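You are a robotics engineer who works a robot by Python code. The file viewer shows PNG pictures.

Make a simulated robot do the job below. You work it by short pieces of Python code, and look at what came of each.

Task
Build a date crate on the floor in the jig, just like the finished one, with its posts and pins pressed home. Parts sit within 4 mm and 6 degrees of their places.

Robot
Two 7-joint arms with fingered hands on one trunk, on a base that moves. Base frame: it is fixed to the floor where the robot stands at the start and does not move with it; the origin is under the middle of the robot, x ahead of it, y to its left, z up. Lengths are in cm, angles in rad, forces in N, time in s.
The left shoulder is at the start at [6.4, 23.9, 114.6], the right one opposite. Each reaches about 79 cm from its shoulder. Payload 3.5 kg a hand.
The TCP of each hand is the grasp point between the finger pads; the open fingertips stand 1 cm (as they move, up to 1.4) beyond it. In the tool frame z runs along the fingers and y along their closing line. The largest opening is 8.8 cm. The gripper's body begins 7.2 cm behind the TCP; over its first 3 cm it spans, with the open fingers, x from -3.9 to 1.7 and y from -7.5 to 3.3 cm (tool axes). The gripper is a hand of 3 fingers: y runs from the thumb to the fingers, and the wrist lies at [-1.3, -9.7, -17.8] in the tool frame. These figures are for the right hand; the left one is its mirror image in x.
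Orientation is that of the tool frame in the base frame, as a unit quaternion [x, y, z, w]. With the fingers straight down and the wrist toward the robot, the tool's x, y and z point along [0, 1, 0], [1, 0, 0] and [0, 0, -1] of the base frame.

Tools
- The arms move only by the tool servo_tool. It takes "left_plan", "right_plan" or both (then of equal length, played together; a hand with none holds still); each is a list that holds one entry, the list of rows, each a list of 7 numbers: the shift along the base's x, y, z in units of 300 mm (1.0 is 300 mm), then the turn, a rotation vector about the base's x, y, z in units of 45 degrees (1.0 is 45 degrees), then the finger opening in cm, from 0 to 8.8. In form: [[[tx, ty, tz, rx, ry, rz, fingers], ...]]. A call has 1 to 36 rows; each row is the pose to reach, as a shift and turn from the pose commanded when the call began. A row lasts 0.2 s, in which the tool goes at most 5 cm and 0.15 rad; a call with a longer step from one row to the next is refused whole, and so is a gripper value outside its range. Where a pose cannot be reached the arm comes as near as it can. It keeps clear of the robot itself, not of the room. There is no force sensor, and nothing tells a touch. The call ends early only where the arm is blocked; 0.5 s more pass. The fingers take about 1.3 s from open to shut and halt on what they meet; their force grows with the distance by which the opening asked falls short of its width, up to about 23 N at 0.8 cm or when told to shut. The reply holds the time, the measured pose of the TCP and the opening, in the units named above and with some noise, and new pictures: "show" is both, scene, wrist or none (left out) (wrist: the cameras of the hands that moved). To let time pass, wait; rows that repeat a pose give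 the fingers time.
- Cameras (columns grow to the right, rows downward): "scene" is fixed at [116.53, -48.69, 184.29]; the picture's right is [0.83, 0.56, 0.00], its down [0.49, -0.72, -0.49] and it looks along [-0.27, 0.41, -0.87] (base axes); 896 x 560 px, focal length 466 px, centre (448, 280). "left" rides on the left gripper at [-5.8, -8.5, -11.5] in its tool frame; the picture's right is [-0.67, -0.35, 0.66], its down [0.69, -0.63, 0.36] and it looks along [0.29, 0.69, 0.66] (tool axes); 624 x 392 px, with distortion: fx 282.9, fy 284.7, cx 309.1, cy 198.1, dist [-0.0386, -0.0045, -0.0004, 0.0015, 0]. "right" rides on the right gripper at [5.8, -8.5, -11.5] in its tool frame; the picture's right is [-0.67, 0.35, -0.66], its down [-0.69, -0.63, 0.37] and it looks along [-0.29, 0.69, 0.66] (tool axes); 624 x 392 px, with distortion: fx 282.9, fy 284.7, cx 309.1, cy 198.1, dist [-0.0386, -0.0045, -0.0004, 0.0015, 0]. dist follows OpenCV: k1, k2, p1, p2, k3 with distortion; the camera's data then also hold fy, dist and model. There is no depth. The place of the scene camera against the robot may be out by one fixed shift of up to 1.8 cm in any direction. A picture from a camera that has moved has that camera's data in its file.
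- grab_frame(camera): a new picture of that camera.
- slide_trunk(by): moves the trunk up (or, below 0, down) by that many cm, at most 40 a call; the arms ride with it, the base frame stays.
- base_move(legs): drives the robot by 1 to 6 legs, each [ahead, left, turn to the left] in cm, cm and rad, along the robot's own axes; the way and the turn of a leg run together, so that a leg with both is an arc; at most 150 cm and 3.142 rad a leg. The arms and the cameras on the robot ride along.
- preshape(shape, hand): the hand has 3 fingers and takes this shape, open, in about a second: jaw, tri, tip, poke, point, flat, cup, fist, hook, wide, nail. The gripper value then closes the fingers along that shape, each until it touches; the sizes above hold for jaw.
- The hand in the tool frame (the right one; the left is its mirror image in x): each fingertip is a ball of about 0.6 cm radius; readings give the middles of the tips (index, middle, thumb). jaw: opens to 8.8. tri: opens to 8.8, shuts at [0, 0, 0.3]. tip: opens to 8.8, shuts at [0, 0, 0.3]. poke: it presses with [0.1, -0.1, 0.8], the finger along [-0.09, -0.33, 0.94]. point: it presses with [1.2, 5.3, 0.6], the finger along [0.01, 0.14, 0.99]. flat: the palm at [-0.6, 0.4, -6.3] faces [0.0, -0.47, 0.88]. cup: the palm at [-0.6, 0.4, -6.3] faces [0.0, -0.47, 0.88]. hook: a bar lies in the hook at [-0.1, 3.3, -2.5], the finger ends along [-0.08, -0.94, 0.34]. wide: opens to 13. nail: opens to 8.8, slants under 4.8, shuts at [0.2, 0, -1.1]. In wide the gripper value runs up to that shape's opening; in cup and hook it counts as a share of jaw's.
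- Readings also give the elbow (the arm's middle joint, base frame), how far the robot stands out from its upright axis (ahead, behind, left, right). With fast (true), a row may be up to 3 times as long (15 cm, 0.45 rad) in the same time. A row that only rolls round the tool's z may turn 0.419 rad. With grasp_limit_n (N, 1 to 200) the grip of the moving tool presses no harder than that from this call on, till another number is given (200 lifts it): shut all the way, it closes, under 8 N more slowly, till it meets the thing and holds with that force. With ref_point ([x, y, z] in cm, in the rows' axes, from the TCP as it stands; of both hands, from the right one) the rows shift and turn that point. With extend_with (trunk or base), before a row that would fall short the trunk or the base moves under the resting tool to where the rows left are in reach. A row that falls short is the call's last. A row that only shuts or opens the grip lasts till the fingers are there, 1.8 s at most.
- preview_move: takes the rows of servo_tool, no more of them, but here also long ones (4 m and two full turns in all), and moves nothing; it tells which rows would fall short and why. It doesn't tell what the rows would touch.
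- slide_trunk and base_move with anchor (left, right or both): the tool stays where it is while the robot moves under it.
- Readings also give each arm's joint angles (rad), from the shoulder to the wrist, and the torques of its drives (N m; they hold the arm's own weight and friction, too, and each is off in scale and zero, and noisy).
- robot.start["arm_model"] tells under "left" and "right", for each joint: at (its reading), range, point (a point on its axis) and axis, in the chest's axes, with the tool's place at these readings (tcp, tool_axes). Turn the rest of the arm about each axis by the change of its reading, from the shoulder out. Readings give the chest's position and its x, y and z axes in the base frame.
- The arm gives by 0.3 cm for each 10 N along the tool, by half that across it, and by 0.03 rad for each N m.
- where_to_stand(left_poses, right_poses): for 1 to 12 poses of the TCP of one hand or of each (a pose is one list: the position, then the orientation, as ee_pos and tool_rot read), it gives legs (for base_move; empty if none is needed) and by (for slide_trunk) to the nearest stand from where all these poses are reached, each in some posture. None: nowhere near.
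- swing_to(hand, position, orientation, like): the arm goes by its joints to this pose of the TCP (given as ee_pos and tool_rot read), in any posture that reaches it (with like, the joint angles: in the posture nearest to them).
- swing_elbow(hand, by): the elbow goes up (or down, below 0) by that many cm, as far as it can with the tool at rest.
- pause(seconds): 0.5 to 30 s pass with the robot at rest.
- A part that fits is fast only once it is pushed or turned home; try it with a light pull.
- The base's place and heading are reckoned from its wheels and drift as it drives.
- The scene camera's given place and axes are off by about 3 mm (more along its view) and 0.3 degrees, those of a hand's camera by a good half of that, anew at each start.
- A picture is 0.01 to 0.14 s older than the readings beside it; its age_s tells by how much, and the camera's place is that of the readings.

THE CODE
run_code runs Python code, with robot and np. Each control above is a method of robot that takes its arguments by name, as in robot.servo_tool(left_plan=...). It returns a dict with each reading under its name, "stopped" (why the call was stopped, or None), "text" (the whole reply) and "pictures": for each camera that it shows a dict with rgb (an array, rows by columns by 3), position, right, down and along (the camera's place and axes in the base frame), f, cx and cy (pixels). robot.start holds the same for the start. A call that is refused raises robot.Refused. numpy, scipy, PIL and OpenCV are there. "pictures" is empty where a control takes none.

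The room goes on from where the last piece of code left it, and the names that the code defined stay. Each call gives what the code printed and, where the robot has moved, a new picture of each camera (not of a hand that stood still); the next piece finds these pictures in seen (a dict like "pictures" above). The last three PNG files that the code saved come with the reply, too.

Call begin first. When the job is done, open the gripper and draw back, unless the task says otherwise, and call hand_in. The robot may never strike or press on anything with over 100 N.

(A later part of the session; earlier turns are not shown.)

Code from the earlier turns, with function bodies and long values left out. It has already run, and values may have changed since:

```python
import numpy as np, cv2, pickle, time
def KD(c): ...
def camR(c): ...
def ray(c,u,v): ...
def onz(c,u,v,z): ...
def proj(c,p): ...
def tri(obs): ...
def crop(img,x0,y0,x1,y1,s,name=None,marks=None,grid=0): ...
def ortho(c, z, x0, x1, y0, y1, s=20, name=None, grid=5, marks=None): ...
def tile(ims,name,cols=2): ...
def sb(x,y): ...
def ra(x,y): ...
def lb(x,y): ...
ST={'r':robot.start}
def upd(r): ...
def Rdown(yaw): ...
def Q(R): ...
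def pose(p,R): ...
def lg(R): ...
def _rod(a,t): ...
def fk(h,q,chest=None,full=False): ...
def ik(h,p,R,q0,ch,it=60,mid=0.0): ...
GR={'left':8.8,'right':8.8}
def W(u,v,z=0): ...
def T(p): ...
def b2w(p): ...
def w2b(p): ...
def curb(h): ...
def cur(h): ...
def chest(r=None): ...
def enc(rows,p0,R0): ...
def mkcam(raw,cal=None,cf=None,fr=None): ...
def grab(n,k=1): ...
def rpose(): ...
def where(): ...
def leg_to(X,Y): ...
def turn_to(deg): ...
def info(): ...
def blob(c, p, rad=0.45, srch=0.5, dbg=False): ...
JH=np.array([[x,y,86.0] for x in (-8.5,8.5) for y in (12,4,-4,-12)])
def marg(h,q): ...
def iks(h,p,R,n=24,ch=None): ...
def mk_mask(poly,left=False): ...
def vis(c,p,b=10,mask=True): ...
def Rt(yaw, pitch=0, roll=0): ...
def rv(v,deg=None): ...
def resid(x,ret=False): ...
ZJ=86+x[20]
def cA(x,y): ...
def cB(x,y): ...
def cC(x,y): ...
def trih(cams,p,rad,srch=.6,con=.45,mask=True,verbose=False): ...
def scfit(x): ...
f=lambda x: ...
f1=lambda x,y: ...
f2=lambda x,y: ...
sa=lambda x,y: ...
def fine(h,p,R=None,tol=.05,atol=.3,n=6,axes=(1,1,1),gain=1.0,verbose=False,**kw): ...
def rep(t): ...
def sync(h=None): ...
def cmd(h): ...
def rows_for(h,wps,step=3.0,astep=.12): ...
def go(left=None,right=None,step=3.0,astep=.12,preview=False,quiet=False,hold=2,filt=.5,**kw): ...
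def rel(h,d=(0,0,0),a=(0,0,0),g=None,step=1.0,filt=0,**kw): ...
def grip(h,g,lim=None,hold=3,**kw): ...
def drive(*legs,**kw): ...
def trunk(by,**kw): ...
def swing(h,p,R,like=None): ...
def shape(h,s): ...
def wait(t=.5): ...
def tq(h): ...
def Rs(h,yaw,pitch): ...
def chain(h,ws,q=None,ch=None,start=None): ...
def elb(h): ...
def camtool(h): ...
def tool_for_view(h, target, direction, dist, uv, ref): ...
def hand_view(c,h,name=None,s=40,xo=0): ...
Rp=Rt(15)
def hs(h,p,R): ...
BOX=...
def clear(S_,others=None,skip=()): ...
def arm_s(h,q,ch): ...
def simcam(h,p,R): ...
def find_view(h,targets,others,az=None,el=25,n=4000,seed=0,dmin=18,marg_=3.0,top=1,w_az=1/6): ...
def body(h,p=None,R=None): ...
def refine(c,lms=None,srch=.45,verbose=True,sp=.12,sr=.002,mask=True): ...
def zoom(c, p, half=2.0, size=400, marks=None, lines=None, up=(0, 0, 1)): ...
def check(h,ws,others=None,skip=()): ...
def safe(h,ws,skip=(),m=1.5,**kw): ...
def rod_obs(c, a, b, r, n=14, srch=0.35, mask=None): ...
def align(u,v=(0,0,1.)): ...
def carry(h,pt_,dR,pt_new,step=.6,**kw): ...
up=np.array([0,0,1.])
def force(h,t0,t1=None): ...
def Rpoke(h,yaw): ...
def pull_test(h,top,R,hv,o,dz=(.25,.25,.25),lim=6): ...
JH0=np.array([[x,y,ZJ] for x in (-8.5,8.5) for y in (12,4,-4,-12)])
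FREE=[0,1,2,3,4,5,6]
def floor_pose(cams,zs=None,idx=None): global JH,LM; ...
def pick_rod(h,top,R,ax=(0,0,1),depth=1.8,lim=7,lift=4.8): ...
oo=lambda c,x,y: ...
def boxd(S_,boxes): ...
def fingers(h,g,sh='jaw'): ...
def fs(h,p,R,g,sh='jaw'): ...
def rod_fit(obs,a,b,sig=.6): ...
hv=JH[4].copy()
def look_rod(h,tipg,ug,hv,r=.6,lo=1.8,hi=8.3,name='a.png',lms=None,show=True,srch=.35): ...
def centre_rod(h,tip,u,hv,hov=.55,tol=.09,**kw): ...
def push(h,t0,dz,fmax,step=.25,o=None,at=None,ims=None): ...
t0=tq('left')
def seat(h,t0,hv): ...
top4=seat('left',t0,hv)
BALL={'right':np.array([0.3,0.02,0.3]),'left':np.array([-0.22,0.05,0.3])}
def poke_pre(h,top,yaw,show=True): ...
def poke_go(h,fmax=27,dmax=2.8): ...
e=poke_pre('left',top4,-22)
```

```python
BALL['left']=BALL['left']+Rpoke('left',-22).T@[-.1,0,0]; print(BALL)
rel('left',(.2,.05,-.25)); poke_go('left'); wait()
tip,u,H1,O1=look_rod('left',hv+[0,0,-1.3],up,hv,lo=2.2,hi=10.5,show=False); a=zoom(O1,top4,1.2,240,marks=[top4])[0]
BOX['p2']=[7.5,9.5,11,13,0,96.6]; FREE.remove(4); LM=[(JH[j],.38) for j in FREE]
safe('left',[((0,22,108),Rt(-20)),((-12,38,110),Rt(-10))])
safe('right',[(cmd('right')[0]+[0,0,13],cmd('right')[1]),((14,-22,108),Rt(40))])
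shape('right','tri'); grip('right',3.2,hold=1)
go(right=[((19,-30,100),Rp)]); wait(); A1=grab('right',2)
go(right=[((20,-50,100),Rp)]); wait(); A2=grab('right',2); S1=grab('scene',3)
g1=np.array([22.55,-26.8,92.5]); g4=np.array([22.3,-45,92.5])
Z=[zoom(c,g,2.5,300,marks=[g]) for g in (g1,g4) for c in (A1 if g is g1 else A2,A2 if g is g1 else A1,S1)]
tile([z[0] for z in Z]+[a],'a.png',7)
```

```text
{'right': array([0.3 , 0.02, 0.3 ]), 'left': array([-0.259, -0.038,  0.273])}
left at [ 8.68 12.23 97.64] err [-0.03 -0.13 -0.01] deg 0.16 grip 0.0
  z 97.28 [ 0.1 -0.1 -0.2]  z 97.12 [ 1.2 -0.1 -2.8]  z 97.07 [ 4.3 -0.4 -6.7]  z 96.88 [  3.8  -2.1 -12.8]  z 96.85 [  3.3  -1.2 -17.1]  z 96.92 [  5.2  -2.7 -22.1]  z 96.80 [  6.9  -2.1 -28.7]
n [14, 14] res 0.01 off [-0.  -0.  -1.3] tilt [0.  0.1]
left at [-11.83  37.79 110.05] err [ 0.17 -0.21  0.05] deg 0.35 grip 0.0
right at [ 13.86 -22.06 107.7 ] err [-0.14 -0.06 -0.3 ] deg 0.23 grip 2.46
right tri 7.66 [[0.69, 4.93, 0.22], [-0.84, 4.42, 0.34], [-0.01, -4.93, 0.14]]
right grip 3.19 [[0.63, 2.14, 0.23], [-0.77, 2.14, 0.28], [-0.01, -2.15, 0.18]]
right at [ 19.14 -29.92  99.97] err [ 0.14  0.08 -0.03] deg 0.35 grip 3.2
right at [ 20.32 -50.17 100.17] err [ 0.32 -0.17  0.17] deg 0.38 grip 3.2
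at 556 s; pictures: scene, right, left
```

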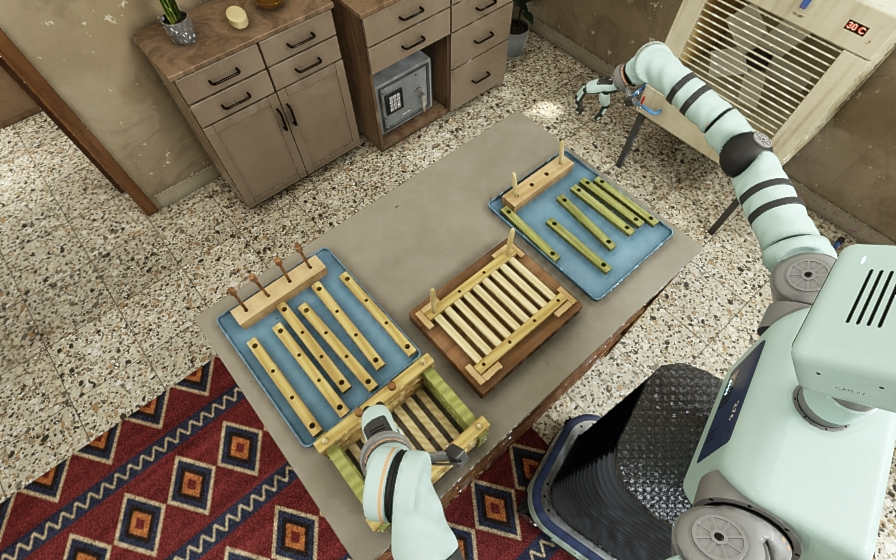

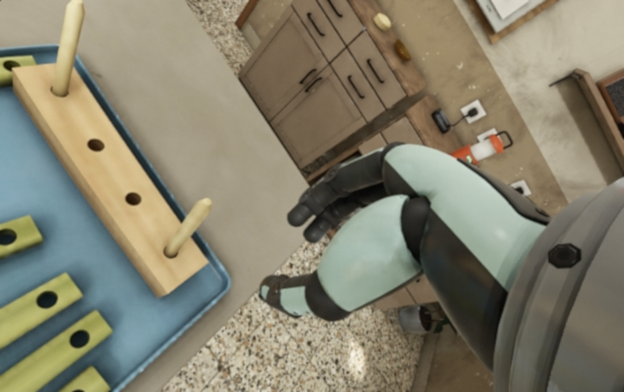

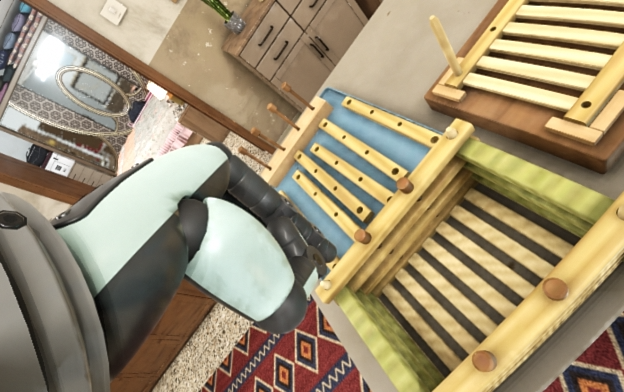

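```python
ZZ=Z; Z=np.array([0,0,1.]); tile([z[0] for z in ZZ],'b.png',3)
```

```text
at 556 s; pictures: b.png
```

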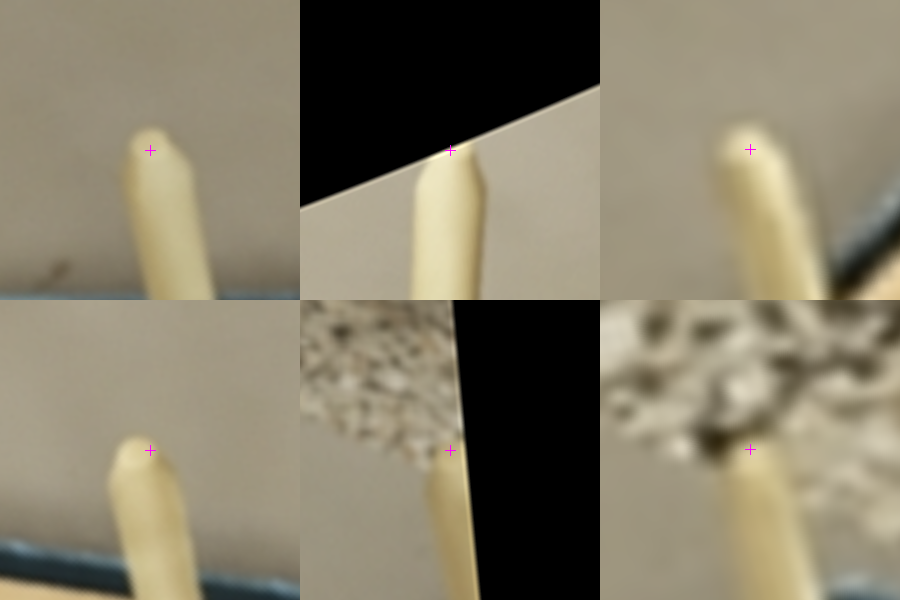

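```python
t1,e=tri([(A1,*ZZ[0][1](150,144)),(S1,*ZZ[2][1](147,141))]); print(t1,e,onz(A1,*ZZ[0][1](150,144),92.5))
t4,e=tri([(A2,*ZZ[3][1](139,152)),(S1,*ZZ[5][1](150,155))]); print(t4,e,onz(A2,*ZZ[3][1](139,152),92.5))
t1=onz(A1,*ZZ[0][1](150,144),92.5); t4=onz(A2,*ZZ[3][1](139,152),92.5)
floor_pose([S1])
hv=JH[0].copy(); Rq=Rt(70)
shape('left','tri'); grip('left',1.0,hold=0)
vw=find_view('left',[hv,hv+[0,0,11]],body('right',hv+[0,0,9],Rq),az=-55,top=3,dmin=20)
pl,Rl=vw[0]; safe('left',[(pl+[-2,3,9],Rl),(pl,Rl)]); print(elb('left'))
ax=t4-[21.35+.07,-46.05+.07,83.85]; ax/=np.linalg.norm(ax); Rk=align(up,ax)@Rt(15)
go(right=[(t4+ax*5,Rk)],step=1.5); pick_rod('right',t4,Rk,ax,depth=2.0,lim=6)
c=grab('right'); crop(c,210,180,380,320,3,'a.png')
```

```text
[ 22.594 -26.812  92.639] [array([ 0.3, -0.1]), array([0. , 0.1])] [ 22.661 -26.81   92.5  ]
[ 22.195 -44.841  92.549] [array([ 0., -0.]), array([0., 0.])] [ 22.223 -44.836  92.5  ]
floor [0.1 0.1] deg -0.01 n 6 res 0.03
left tri 7.91 [[-0.73, 4.58, 0.32], [0.79, 4.35, 0.39], [0.02, -4.71, 0.25]]
left grip 0.97 [[-0.65, 1.08, 0.27], [0.66, 1.14, 0.26], [-0.03, -1.16, 0.33]]
view [-5.  26.1 99.3] d 25 az -62 el 26 [ 0.58  0.95 -0.16  1.76  2.08 -1.06 -0.8 ]
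view [-9.7 25.5 98.4] d 24 az -39 el 28 [ 0.4   1.28 -0.32  2.17  1.14 -0.53  0.27]
view [-6.8 25.2 97.8] d 25 az -59 el 33 [ 0.69  1.04 -0.3   1.76  2.07 -1.2  -0.39]
left at [-4.92 26.14 99.18] err [ 0.08  0.03 -0.16] deg 0.32 grip 0.96
[-45.7  44.9 103.8]
right at [ 22.42 -44.4   97.61] err [-0.26 -0.21  0.17] deg 0.45 grip 3.2
right at [ 21.97 -45.22  90.52] err [-0.07 -0.12 -0.01] deg 0.19 grip 3.2
right grip 1.84 [[0.65, 1.51, 0.36], [-0.74, 1.49, 0.39], [0.03, -1.58, 0.18]]
right grip 0.42 [[0.7, 0.8, 0.34], [-0.72, 0.79, 0.33], [-0.04, -0.88, 0.28]]
at 571 s; pictures: scene, right, left, a.png
```

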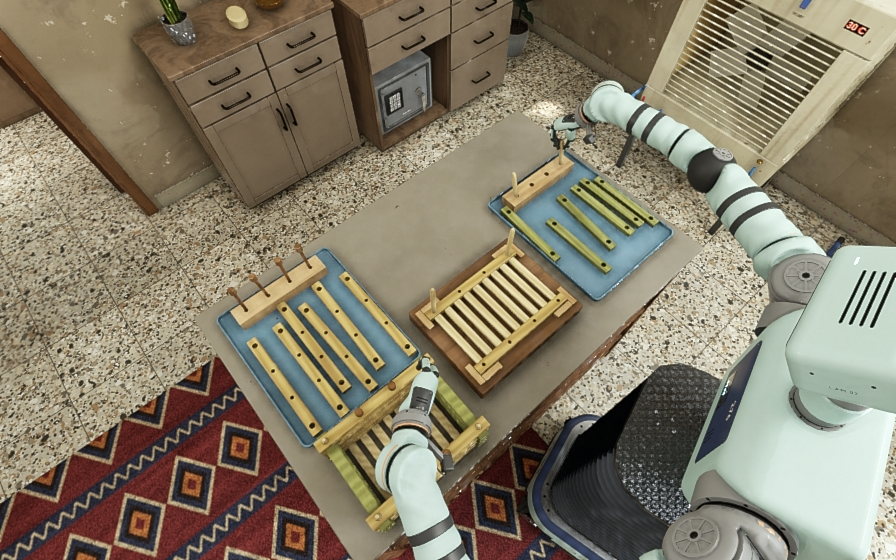

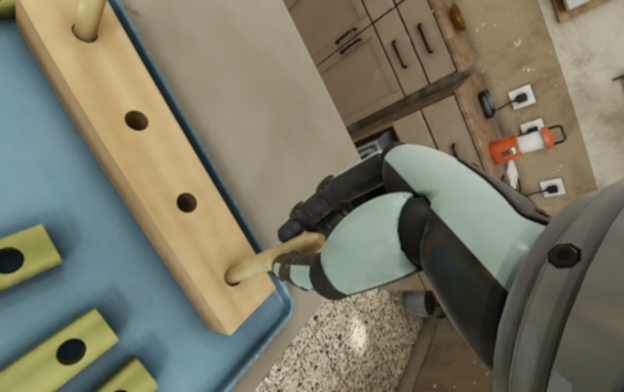

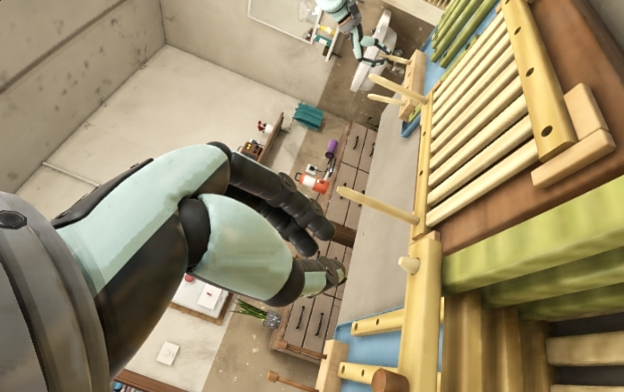

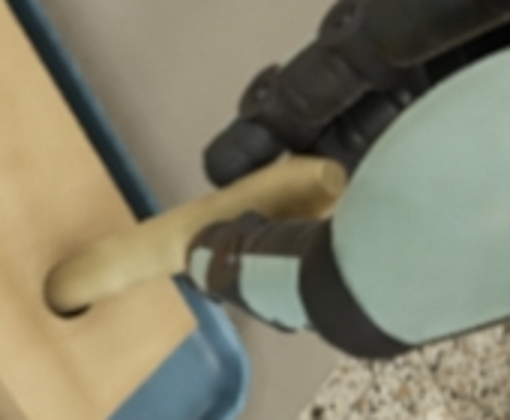

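```python
def held(h):
    ft=np.array(ST['r'][h+'_fingertips']); w=ft[:2,1].mean()-ft[2,1]; print('   held %.2f'%w,ft[:,:2].round(2).tolist()); assert w>1.3
rel('right',ax*1.6,step=.4,quiet=True); rel('right',ax*3.4,step=.8,quiet=True); held('right')
ws=[((12,-38,98),Rt(30)),((0,-24,98.6),Rt(55)),((-2,-4,98.6),Rq),(hv+[0,0,12.3],Rq)]; print(check('right',ws,body('left')))
for w in ws: go(right=[w],step=1.5,astep=.05,hold=0,quiet=True); held('right')
wait(); p,R=cur('right'); tip,u,H1,O1=look_rod('right',p+R@[0,0,10.2],up,hv,srch=.6)
```

```text
held 1.56 [[0.71, 0.79], [-0.72, 0.79], [0.13, -0.77]]
(np.float64(0.9670230831781339), np.float64(17.510139137846643), np.float64(0.42952888996820215), np.float64(0.00630847439206916))
   held 1.80 [[0.61, 0.88], [-0.72, 0.79], [0.03, -0.97]]
   held 1.77 [[0.83, 0.82], [-0.72, 0.79], [0.03, -0.97]]
   held 1.73 [[0.83, 0.82], [-0.72, 0.79], [0.1, -0.93]]
   held 1.70 [[0.73, 0.74], [-0.72, 0.79], [0.1, -0.93]]
n [12, 14] res 0.00 off [-0.25  0.02  2.11] tilt [0.8 1.8]
at 587 s; pictures: scene, right, a.png
```

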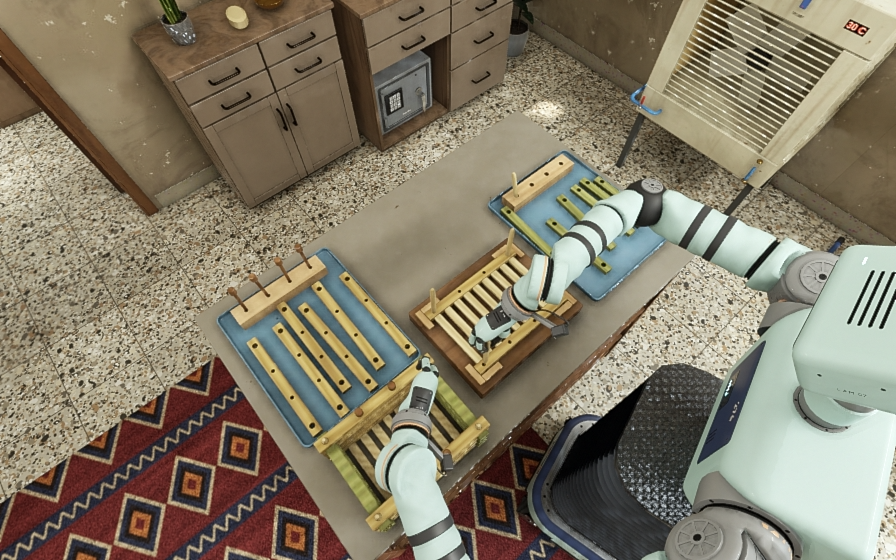

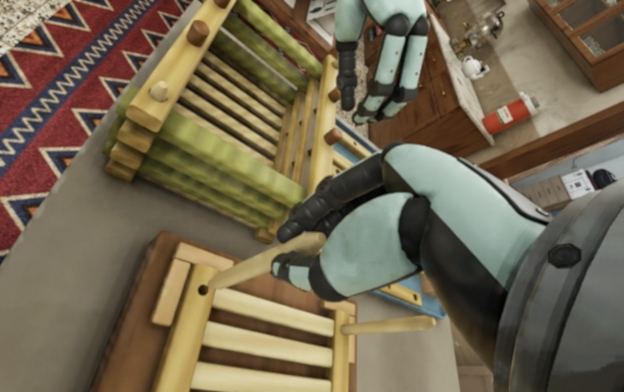

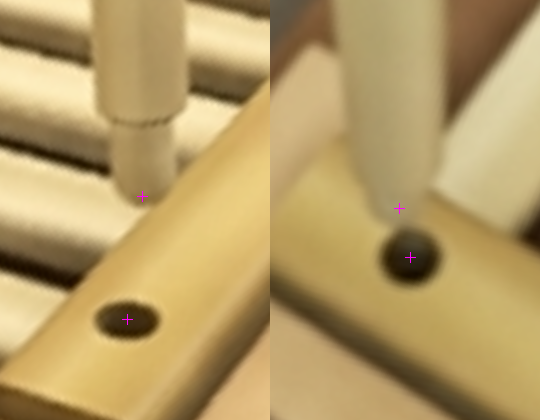

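```python
def start_in(h,tip,u,hv,hov=.45,tol=.16,d=.95):
    carry(h,tip,align(u),hv+[0,0,hov],quiet=True); wait()
    for k in range(5):
        tip,u,H1,O1=look_rod(h,hv+[0,0,hov],up,hv); e=(tip-hv)*[1,1,0]
        if np.linalg.norm(e)<tol: break
        rel(h,-e*.7,quiet=True); wait()
    else: return None
    t0=tq(h); rel(h,np.r_[-e[:2]*.6,-d],step=.35,hold=1); print(force(h,t0),ST['r'][h+'_fingertips'])
    look_rod(h,hv+[0,0,hov-d],up,hv,lo=2.2,name='b.png'); return t0
t0=start_in('right',tip-[0,0,.05],u,hv)
```

```text
n [12, 14] res 0.01 off [ 0.2  -0.07  0.45] tilt [-0. -0.]
n [12, 14] res 0.01 off [-0.19 -0.14  0.45] tilt [1.2 1. ]
n [12, 14] res 0.01 off [-0.25 -0.    0.45] tilt [1.6 1. ]
n [12, 14] res 0.01 off [ 0.02 -0.06  0.45] tilt [1.4 1. ]
right at [-8.28 11.98 95.38] err [-0.11  0.11 -0.03] deg 0.23 grip 0.49
[ 0.3  0.6 -0.9] [[0.76, 0.95, 0.28], [-0.81, 0.75, 0.29], [0.0, -0.83, 0.21]]
n [11, 14] res 0.01 off [ 0.   -0.03 -0.5 ] tilt [0.5 1.8]
at 593 s; pictures: scene, right, a.png, b.png
```

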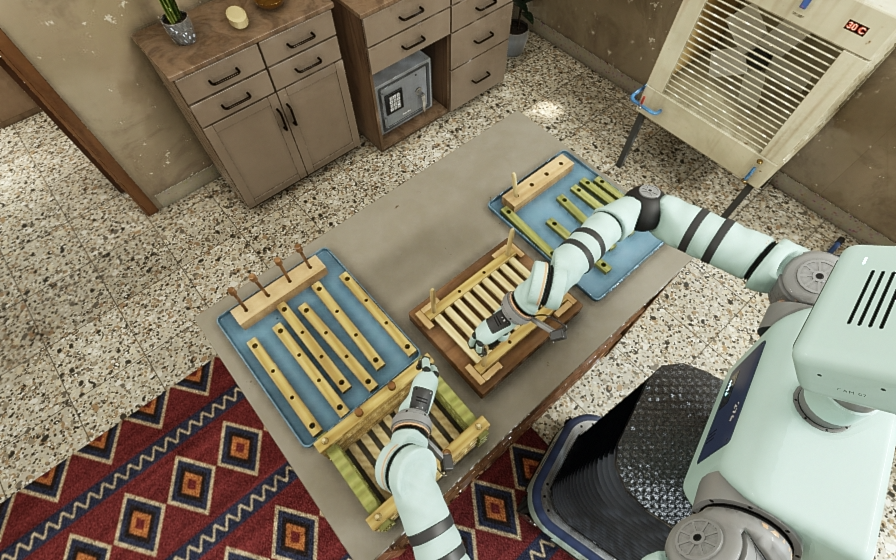

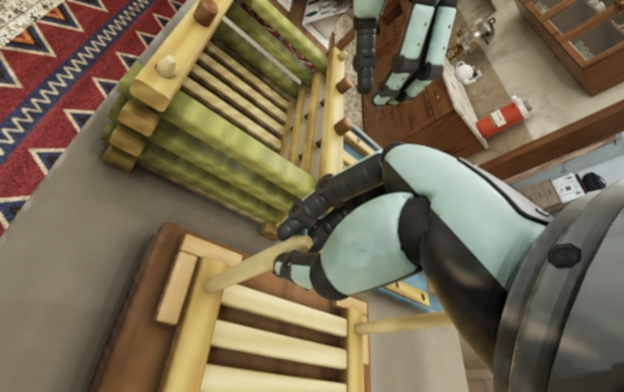

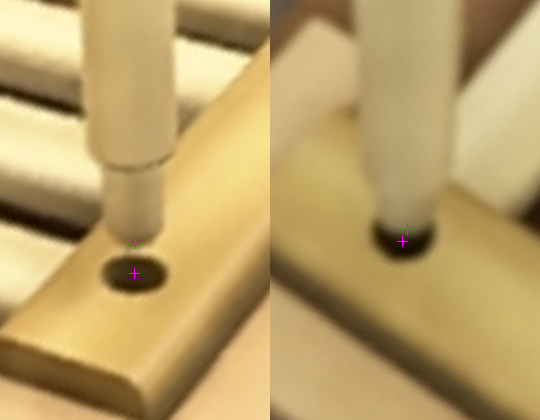

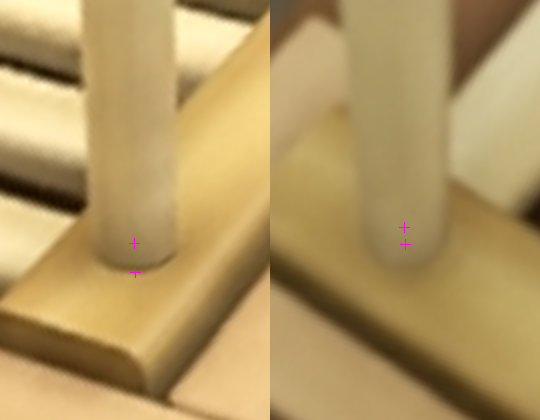

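```python
rel('right',(-.08,-.26,0)); top0=seat('right',t0,hv); print(top0)
e=poke_pre('right',top0,70,show=False); rel('right',np.r_[-e[:2],.85-e[2]],quiet=True); c=poke_go('right'); wait()
zoom(c,top0,1.5,240,marks=[top0])[0].save('b.png')
tip,u,H1,O1=look_rod('right',hv+[0,0,-1.3],up,hv,lo=2.2,hi=10.5,show=False)
```

```text
right at [-8.37 11.72 95.37] err [-0.11  0.11 -0.04] deg 0.09 grip 0.36
  z 95.43 F [-0.3  1.9 -6.7]
n [13, 14] res 0.01 off [-0.03  0.07 -1.3 ] tilt [-0.6  0.5]
right grip 0.43 [[0.92, 0.89, 0.33], [-0.65, 0.41, 0.22], [-0.07, -0.7, 0.18]]
  z 95.28 F [  0.4   3.6 -12.1]
  z 95.20 F [ -0.9   3.4 -14.3]
right grip 3.12 [[0.87, 2.09, 0.31], [-0.81, 2.03, 0.37], [0.03, -2.08, 0.22]]
n [14, 14] res 0.01 off [-0.03  0.04 -1.3 ] tilt [-0.3  0.6]
[-8.495 12.264 96.464]
right poke 0.01 [[0.03, 0.39, 0.38], [-0.7, -0.28, -3.47], [1.1, 0.24, -3.08]]
ball off [0.05 0.08 1.08]
  z 97.30 [-0.3 -1.7  0.2]  z 97.21 [ 0.1 -2.3 -2. ]  z 97.17 [ 0.3 -0.6 -6.6]  z 97.01 [ -1.3   0.7 -11.4]  z 96.98 [  0.9   2.8 -18.8]  z 96.96 [ -0.1   0.6 -22.5]right at [-8.3  12.06 96.93] err [-0.04  0.04  1.32] deg 0.69 grip 0.01
  z 96.93 [ -0.    2.5 -29.5]
n [14, 14] res 0.01 off [-0.05  0.08 -1.3 ] tilt [-0.1  0.2]
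at 619 s; pictures: scene, right, a.png, b.png
```

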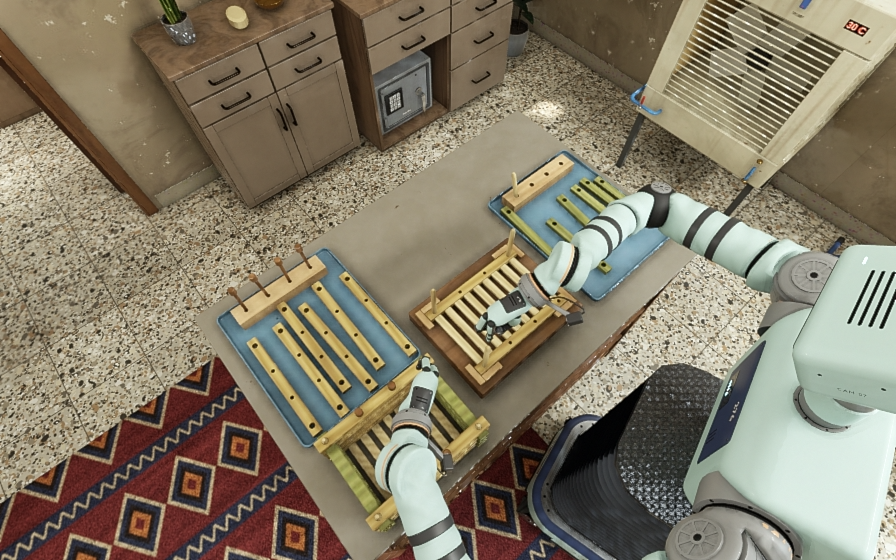

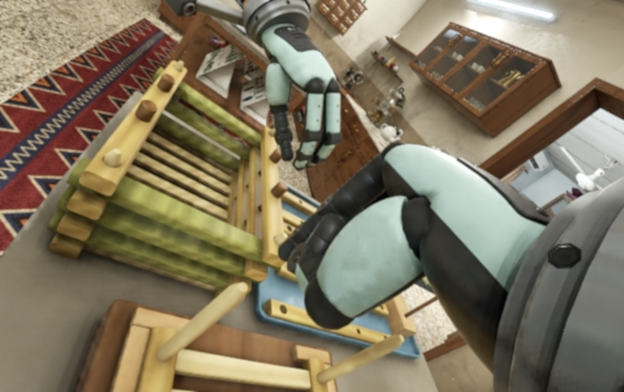

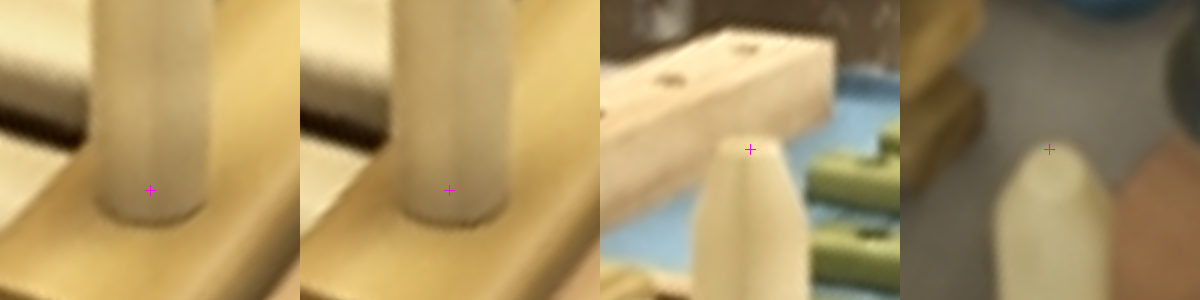

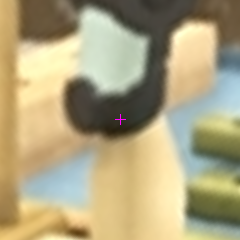

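```python
BOX['p3']=[-9.5,-7.5,11,13,0,96.6]; FREE.remove(0); LM=[(JH[j],.38) for j in FREE]
go(right=[((-4,0,108),Rt(60)),((14,-24,106),Rt(25))]); shape('right','tri'); grip('right',3.2,hold=1)
hv=JH[3].copy(); Rq=Rt(70)
vw=find_view('left',[hv,hv+[0,0,11]],body('right',hv+[0,0,9],Rq),az=-65,top=3,dmin=20)
pl,Rl=vw[0]; safe('left',[(cmd('left')[0]+[0,0,9],cmd('left')[1]),(np.r_[pl[:2],108],Rl),(pl,Rl)]); print(elb('left'))
ax=t1-[21.35+.07,-28.05+.07,83.85]; ax/=np.linalg.norm(ax); Rk=align(up,ax)@Rt(15)
go(right=[(t1+ax*5,Rk)],step=1.5); pick_rod('right',t1,Rk,ax,depth=2.3,lim=7)
c=grab('right'); crop(c,210,180,380,320,3,'a.png')
```

```text
right at [ 14.07 -23.87 105.88] err [ 0.07  0.13 -0.12] deg 0.30 grip 0.01
right tri 7.99 [[0.64, 4.43, 0.44], [-0.81, 4.76, 0.34], [0.01, -4.74, 0.15]]
right grip 3.28 [[0.66, 2.21, 0.26], [-0.86, 2.19, 0.27], [0.07, -2.27, 0.18]]
view [-2.3 -1.3 97.9] d 21 az -66 el 31 [ 1.03  0.61 -0.79  1.93  1.11 -0.94  0.18]
view [-4.8  0.2 97.8] d 23 az -61 el 26 [ 0.9   0.67 -0.74  2.03  1.09 -0.83  0.17]
view [-5.3  1.3 96.4] d 22 az -54 el 30 [ 0.88  0.66 -0.78  2.12  0.79 -1.05  0.88]
left at [-2.55 -0.9  97.92] err [-0.22  0.37  0.  ] deg 0.32 grip 0.96
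[-30.9  35.9 104.3]
right at [ 23.46 -26.12  97.45] err [0.1  0.02 0.04] deg 0.34 grip 3.19
right at [ 22.38 -27.04  90.21] err [ 0.04  0.08 -0.03] deg 0.51 grip 3.19
right grip 1.81 [[0.68, 1.45, 0.28], [-0.79, 1.6, 0.32], [-0.01, -1.5, 0.16]]
right grip 0.65 [[0.69, 0.8, 0.27], [-0.86, 0.82, 0.25], [0.09, -0.86, 0.23]]
at 639 s; pictures: scene, right, left, a.png
```

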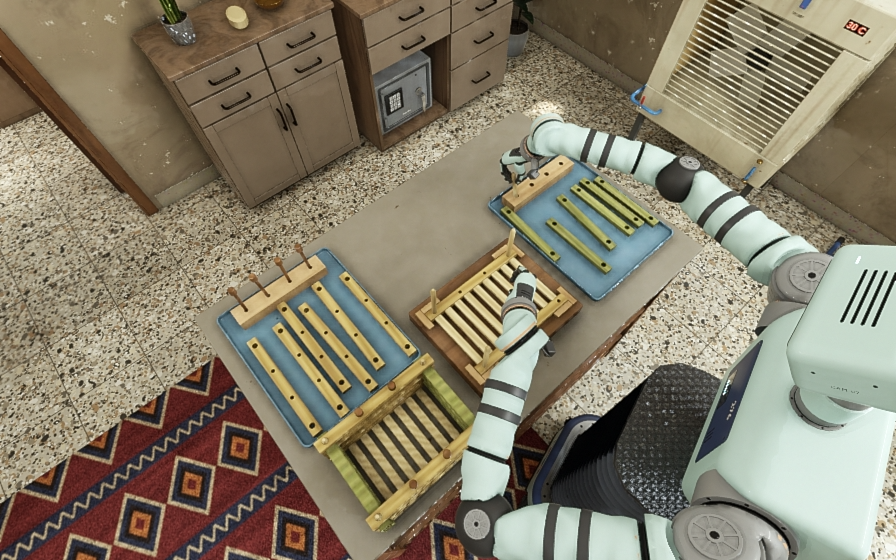

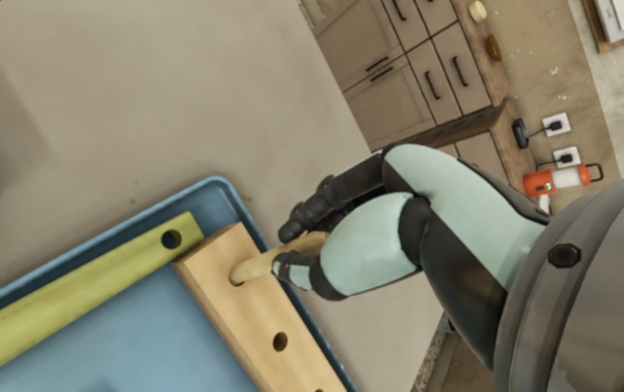

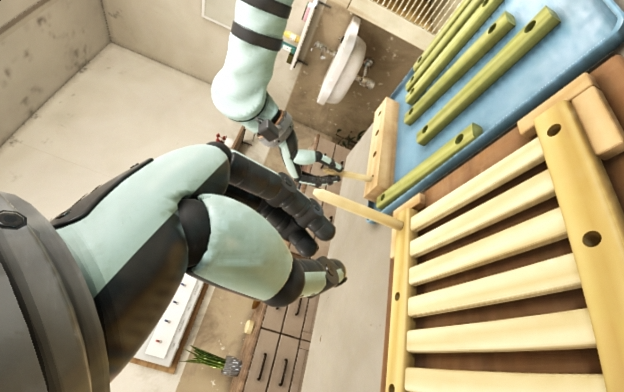

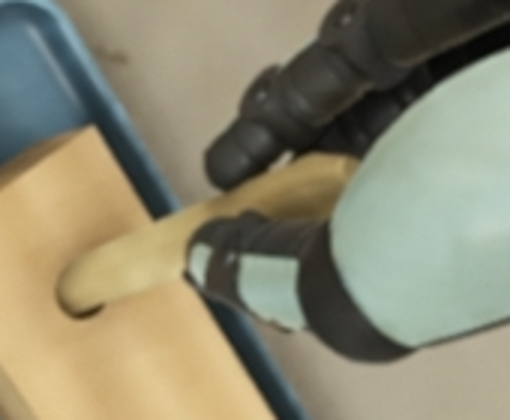

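```python
rel('right',ax*1.6,step=.4,quiet=True,hold=0); rel('right',ax*3.6,step=.8,quiet=True,hold=0); held('right')
ws=[((10,-28,97.5),Rt(35)),((-3,-21,98.3),Rt(62)),(hv+[0,0,12.1],Rq)]; print(check('right',ws,body('left')))
for w in ws: go(right=[w],step=1.5,astep=.06,hold=0,quiet=True); held('right')
wait(); p,R=cur('right'); tip,u,H1,O1=look_rod('right',p+R@[0,0,9.95],up,hv,srch=.6)
```

```text
held 1.60 [[0.69, 0.8], [-0.81, 0.93], [0.15, -0.74]]
(np.float64(0.7627839470900994), np.float64(17.78889997949799), np.float64(0.22712832733407629), np.float64(0.008131828680741618))
   held 1.69 [[0.69, 0.8], [-0.81, 0.93], [-0.09, -0.83]]
   held 1.65 [[0.78, 0.71], [-0.81, 0.93], [-0.09, -0.83]]
   held 1.72 [[0.78, 0.71], [-0.78, 0.97], [0.07, -0.88]]
n [10, 14] res 0.00 off [0.67 0.   2.27] tilt [-1.4  1.5]
at 650 s; pictures: scene, right, a.png
```

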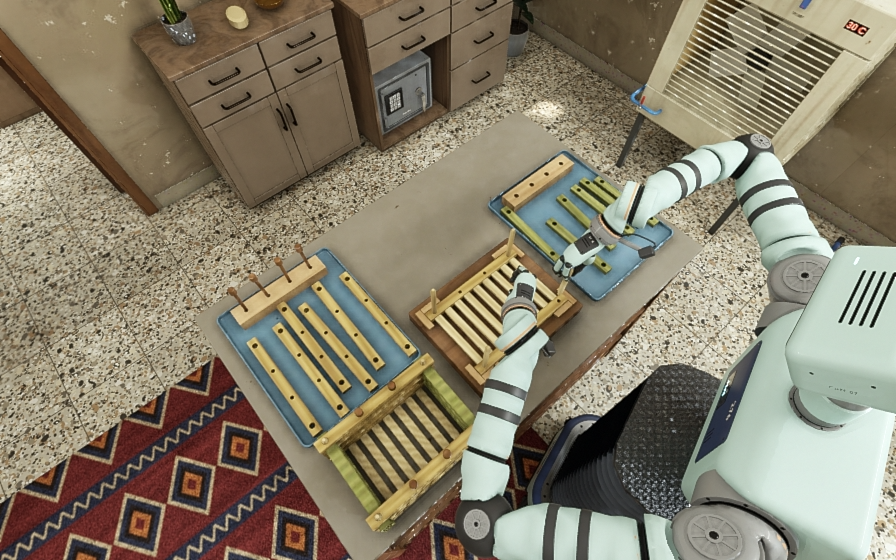

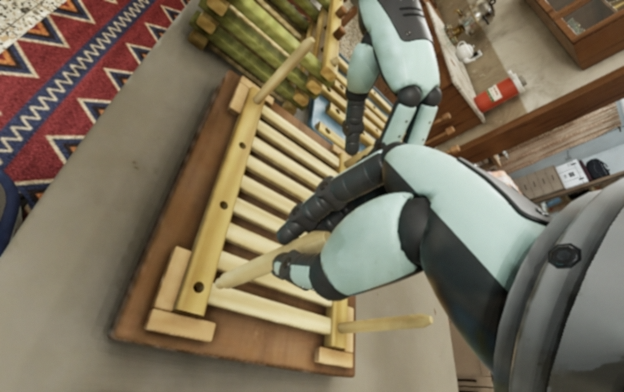

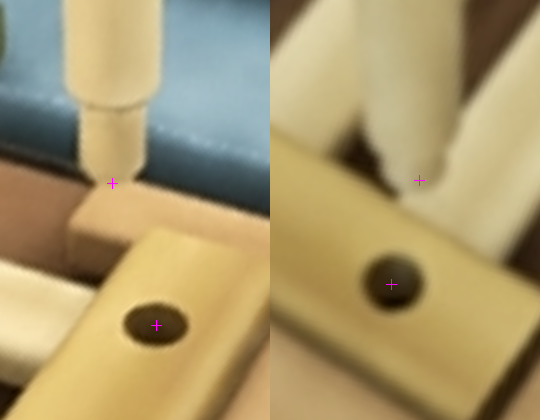

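```python
t0=start_in('right',tip+[0,0,.05],u,hv)
```

```text
n [10, 14] res 0.01 off [0.09 0.1  0.45] tilt [ 0.1 -0.2]
right at [ -8.69 -12.13  95.03] err [0.08 0.12 0.02] deg 0.08 grip 0.64
[-0.9 -0.7  0.4] [[0.78, 0.71, 0.33], [-0.84, 0.92, 0.23], [0.09, -0.78, 0.28]]
n [10, 14] res 0.00 off [-0.02 -0.09 -0.5 ] tilt [0.6 0.3]
at 652 s; pictures: scene, right, a.png, b.png
```

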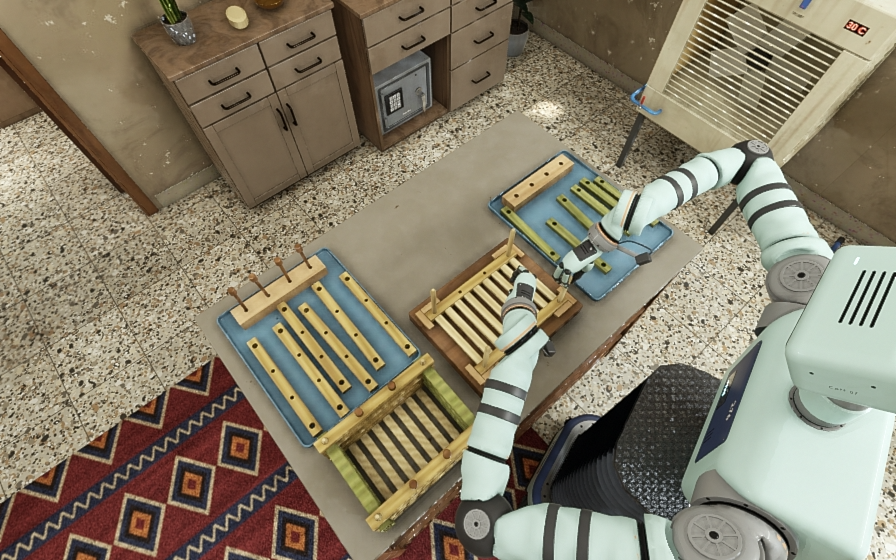

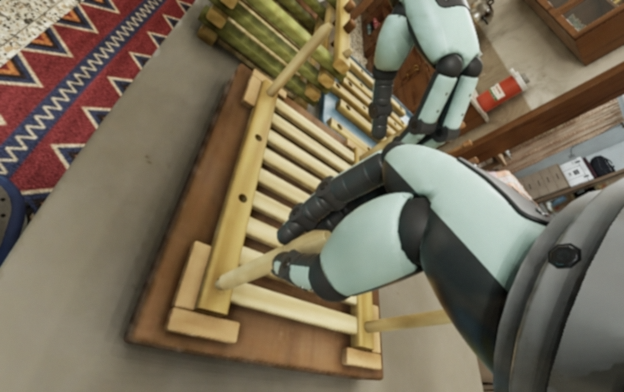

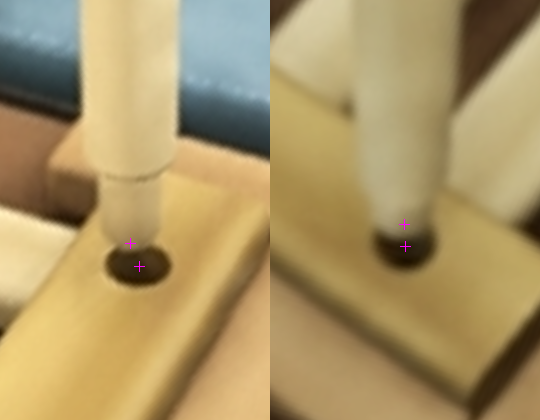

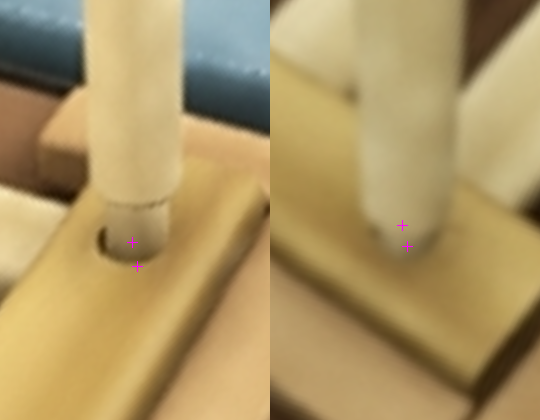

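```python
rel('right',(-.05,.02,0),quiet=True); top3=seat('right',t0,hv); print(top3)
e=poke_pre('right',top3,70,show=False); rel('right',np.r_[-e[:2],.85-e[2]],quiet=True); c=poke_go('right'); wait()
tip,u,H1,O1=look_rod('right',hv+[0,0,-1.3],up,hv,lo=2.2,hi=10.5,show=False)
tile([zoom(c,top3,1.5,240,marks=[top3])[0],zoom(O1,top3,1.5,240,marks=[top3])[0]],'b.png')
BOX['p4']=[-9.5,-7.5,-13,-11,0,96.6]; FREE.remove(3); LM=[(JH[j],.38) for j in FREE]
```

```text
z 94.79 F [-1.  -0.3  0.7]
  z 94.53 F [-0.9 -1.5  1.2]
  z 94.29 F [-1.3 -1.2  0.7]
  z 94.04 F [-1.1 -2.1  1.6]
  z 93.89 F [-0.9 -2.4 -4.7]
n [9, 14] res 0.00 off [ 0.05 -0.03 -1.3 ] tilt [ 0.  -0.5]
right grip 0.54 [[0.78, 0.71, 0.33], [-0.84, 0.92, 0.23], [0.13, -0.63, 0.24]]
  z 93.85 F [-0.4 -2.8 -7.2]
  z 93.96 F [ -1.3  -2.4 -12.1]
  z 93.57 F [ -0.3   0.2 -15.9]
right grip 3.04 [[0.7, 2.08, 0.41], [-0.79, 2.09, 0.34], [0.06, -2.13, 0.23]]
n [14, 14] res 0.00 off [ 0.06 -0.02 -1.3 ] tilt [-0.2  0.4]
[ -8.382 -11.844  96.465]
right poke 0.0 [[0.07, 0.24, 0.32], [-0.84, -0.33, -3.69], [1.05, 0.17, -3.3]]
ball off [ 0.01 -0.08  1.03]
  z 97.46 [0.4 0.2 0.4]  z 97.15 [ 0.7  1.2 -2.4]  z 97.00 [  2.3   5.1 -10.2]  z 96.63 [-1.1 -0.5 -4.6]  z 96.33 [-1.2  0.7 -5.6]  z 95.96 [-1.3  1.4 -5. ]  z 95.66 [-1.1 -0.2 -2.2]  z 95.27 [-0.7 -2.7 -2. ]  z 95.16 [ 1.8  1.7 -6.4]
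n [14, 14] res 0.00 off [ 0.09 -0.06 -1.3 ] tilt [-0.1 -2.2]
at 686 s; pictures: scene, right, a.png, b.png
```

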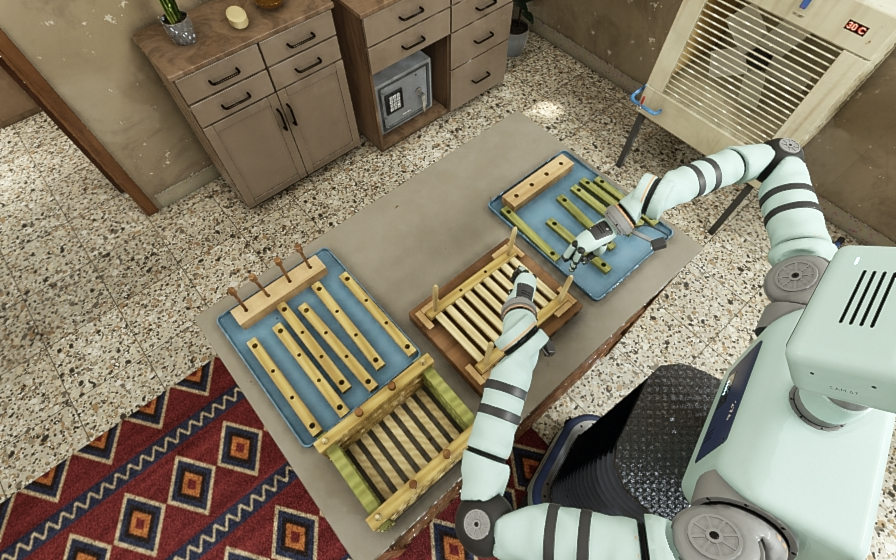

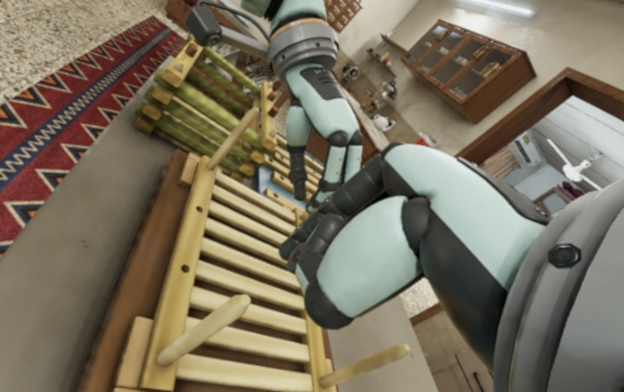

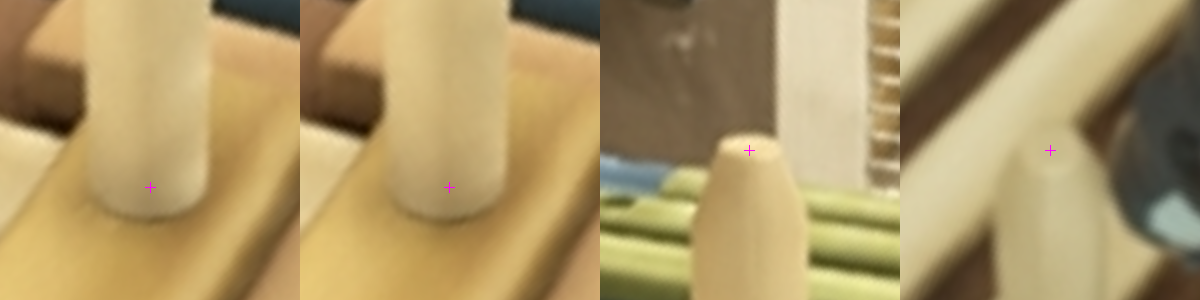

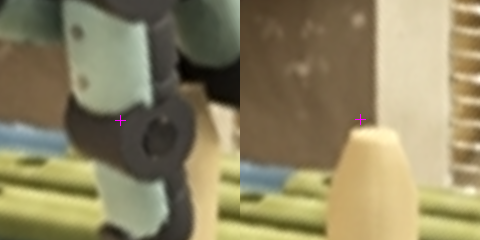

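```python
safe('left',[(cmd('left')[0]+[0,0,10],cmd('left')[1]),((-8,30,110),Rt(-35,10))]); wait()
S1=grab('scene',3); L1=grab('left',2); R1=grab('right',2)
tile([ortho(c,ZJ,-14,14,-18,18,22,marks=JH) for c in (S1,L1)],'a.png')
for j in (1,2,5,6): trih([S1,L1,R1],JH[j],.38,srch=.9,verbose=True)
```

```text
left at [ -7.83  29.93 110.21] err [ 0.17 -0.07  0.21] deg 0.41 grip 0.96
[-8.614  3.84  86.429] 3 d 0.77 err 0.3
[-8.608 -4.158 86.088] 3 d 0.77 err 0.2
[ 8.306  3.968 86.572] 2 d 0.72 err 0.1
[ 8.339 -4.072 86.135] 2 d 0.72 err 0.0
at 691 s; pictures: scene, left, a.png
```

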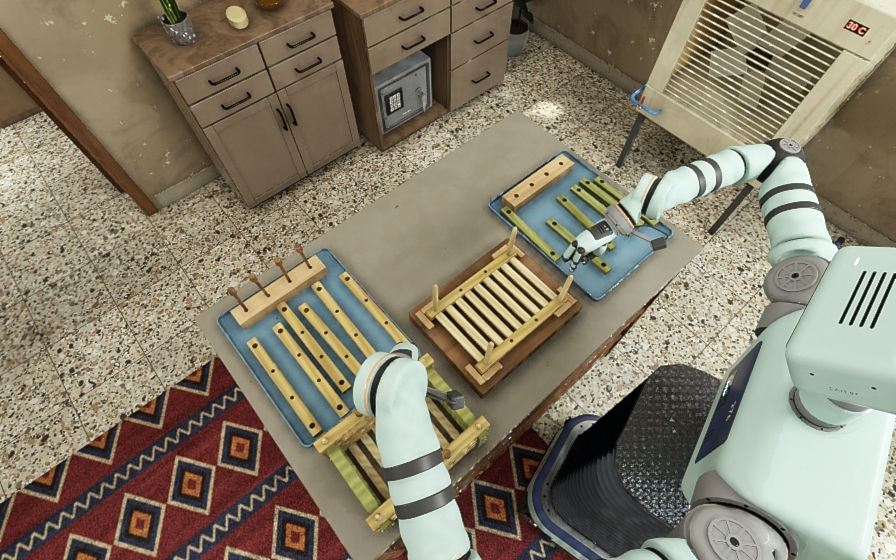

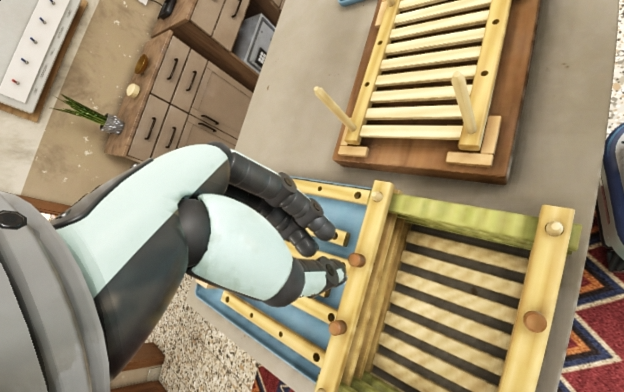

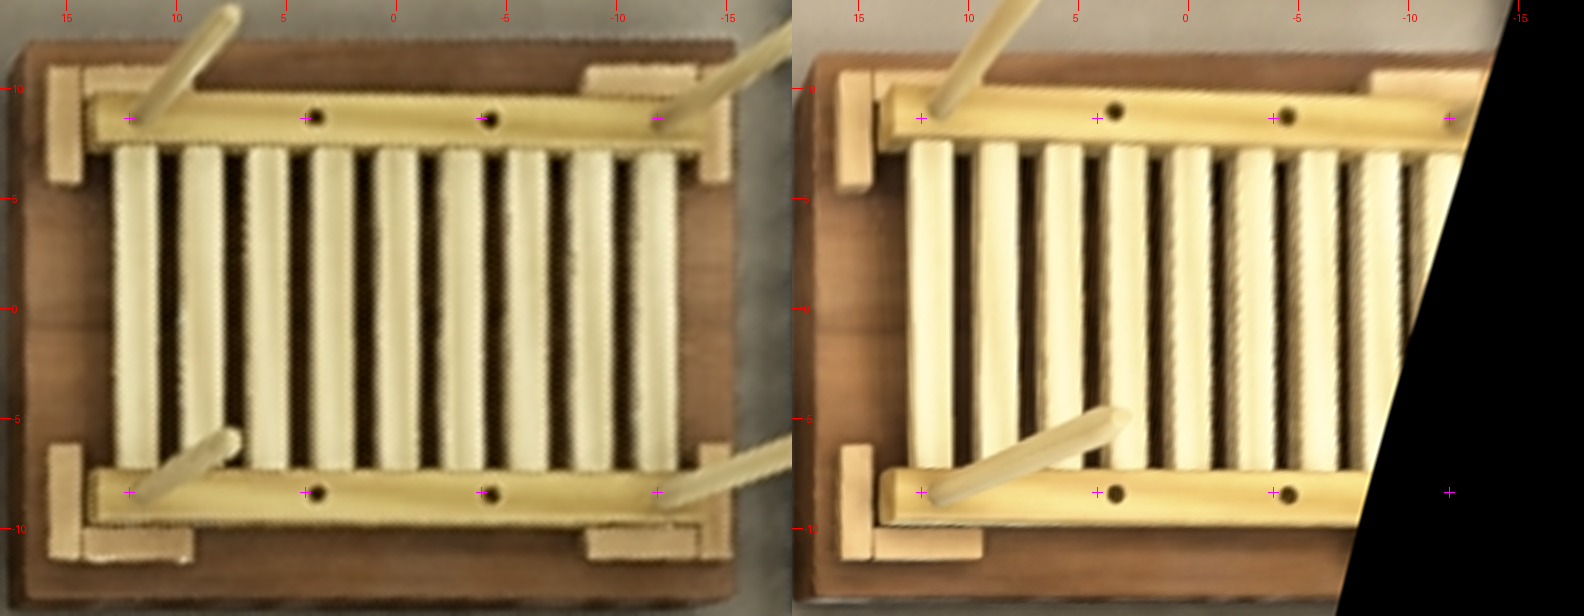

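```python
safe('right',[((-2,-22,108),Rt(60)),((2,-30,108),Rt(70))],m=.5)
shape('left','poke'); GR['left']=0
Rk=Rpoke('left',-30); b=BALL['left']; pp=lambda x,z: np.array([x,3,z])-Rk@b
ws=[(pp(-11.7,104),Rk),(pp(-11.7,85.8),Rk)]; print(check('left',ws,body('right'),skip=('jig',)))
go(left=ws[:1]); go(left=[(pp(-11.7,89),Rk)],step=2); go(left=ws[1:],step=1); print(elb('left'))
t0=tq('left'); ims=[]
for x_ in (-10.8,-10.5,-10.3,-10.15):
    go(left=[(pp(x_,85.8),Rk)],step=.15,filt=0,quiet=True); F=force('left',t0); S1=grab('scene',2); bs=[blob(S1,JH[j]-[.1,.2,0],.38,.6) for j in (5,6)]
    print(x_,F,[(b_['p']-JH0[j]).round(2) for b_,j in zip(bs,(5,6)) if b_])
    if F[0]>4 or (bs[0] and bs[0]['p'][1]>3.8): break
go(left=[(pp(-11.5,85.8),Rk),(pp(-11.5,104),Rk)],step=1.5,quiet=True)
safe('left',[((-12,36,110),Rt(-25,10))]); wait()
S1=grab('scene',3); L1=grab('left',2); R1=grab('right',2)
ortho(S1,ZJ,-14,14,-18,18,22,'a.png',marks=JH)
for j in (1,2,5,6): trih([S1,L1,R1],JH[j],.38,srch=.9,verbose=True)
```

```text
right at [  2.02 -29.68 108.16] err [0.02 0.32 0.16] deg 0.19 grip 0.0
left poke 0.0 [[-0.13, 0.39, 0.37], [0.71, -0.37, -3.76], [-0.93, 0.27, -3.26]]
(np.float64(1.200043775383488), np.float64(3.549397871893511), np.float64(0.15618105951764516), np.float64(0.0026394268723250692))
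left at [-11.64   3.13 104.01] err [-0.04 -0.14 -0.24] deg 0.34 grip 0.0
left at [-11.46   3.19  89.38] err [ 0.14 -0.08  0.13] deg 0.16 grip 0.0
left at [-11.7    3.28  85.92] err [-0.1   0.01 -0.13] deg 0.28 grip 0.0
[-37.2  39.6 100.9]
-10.8 [-1.9  2.   1.4] [array([ 0.17, -0.36, -0.  ]), array([ 0.02, -0.3 , -0.  ])]
-10.5 [ 0.5  0.1 -0.1] [array([-0.02, -0.03, -0.  ]), array([-0.03, -0.04, -0.  ])]
left at [-11.91  35.78 110.24] err [ 0.09 -0.22  0.24] deg 0.14 grip 0.0
[-8.553  3.851 86.569] 3 d 0.71 err 0.6
[ 8.421  3.924 85.707] 3 d 0.71 err 0.4
[ 8.455 -4.042 85.647] 2 d 0.71 err 0.0
at 712 s; pictures: scene, right, left, a.png
```

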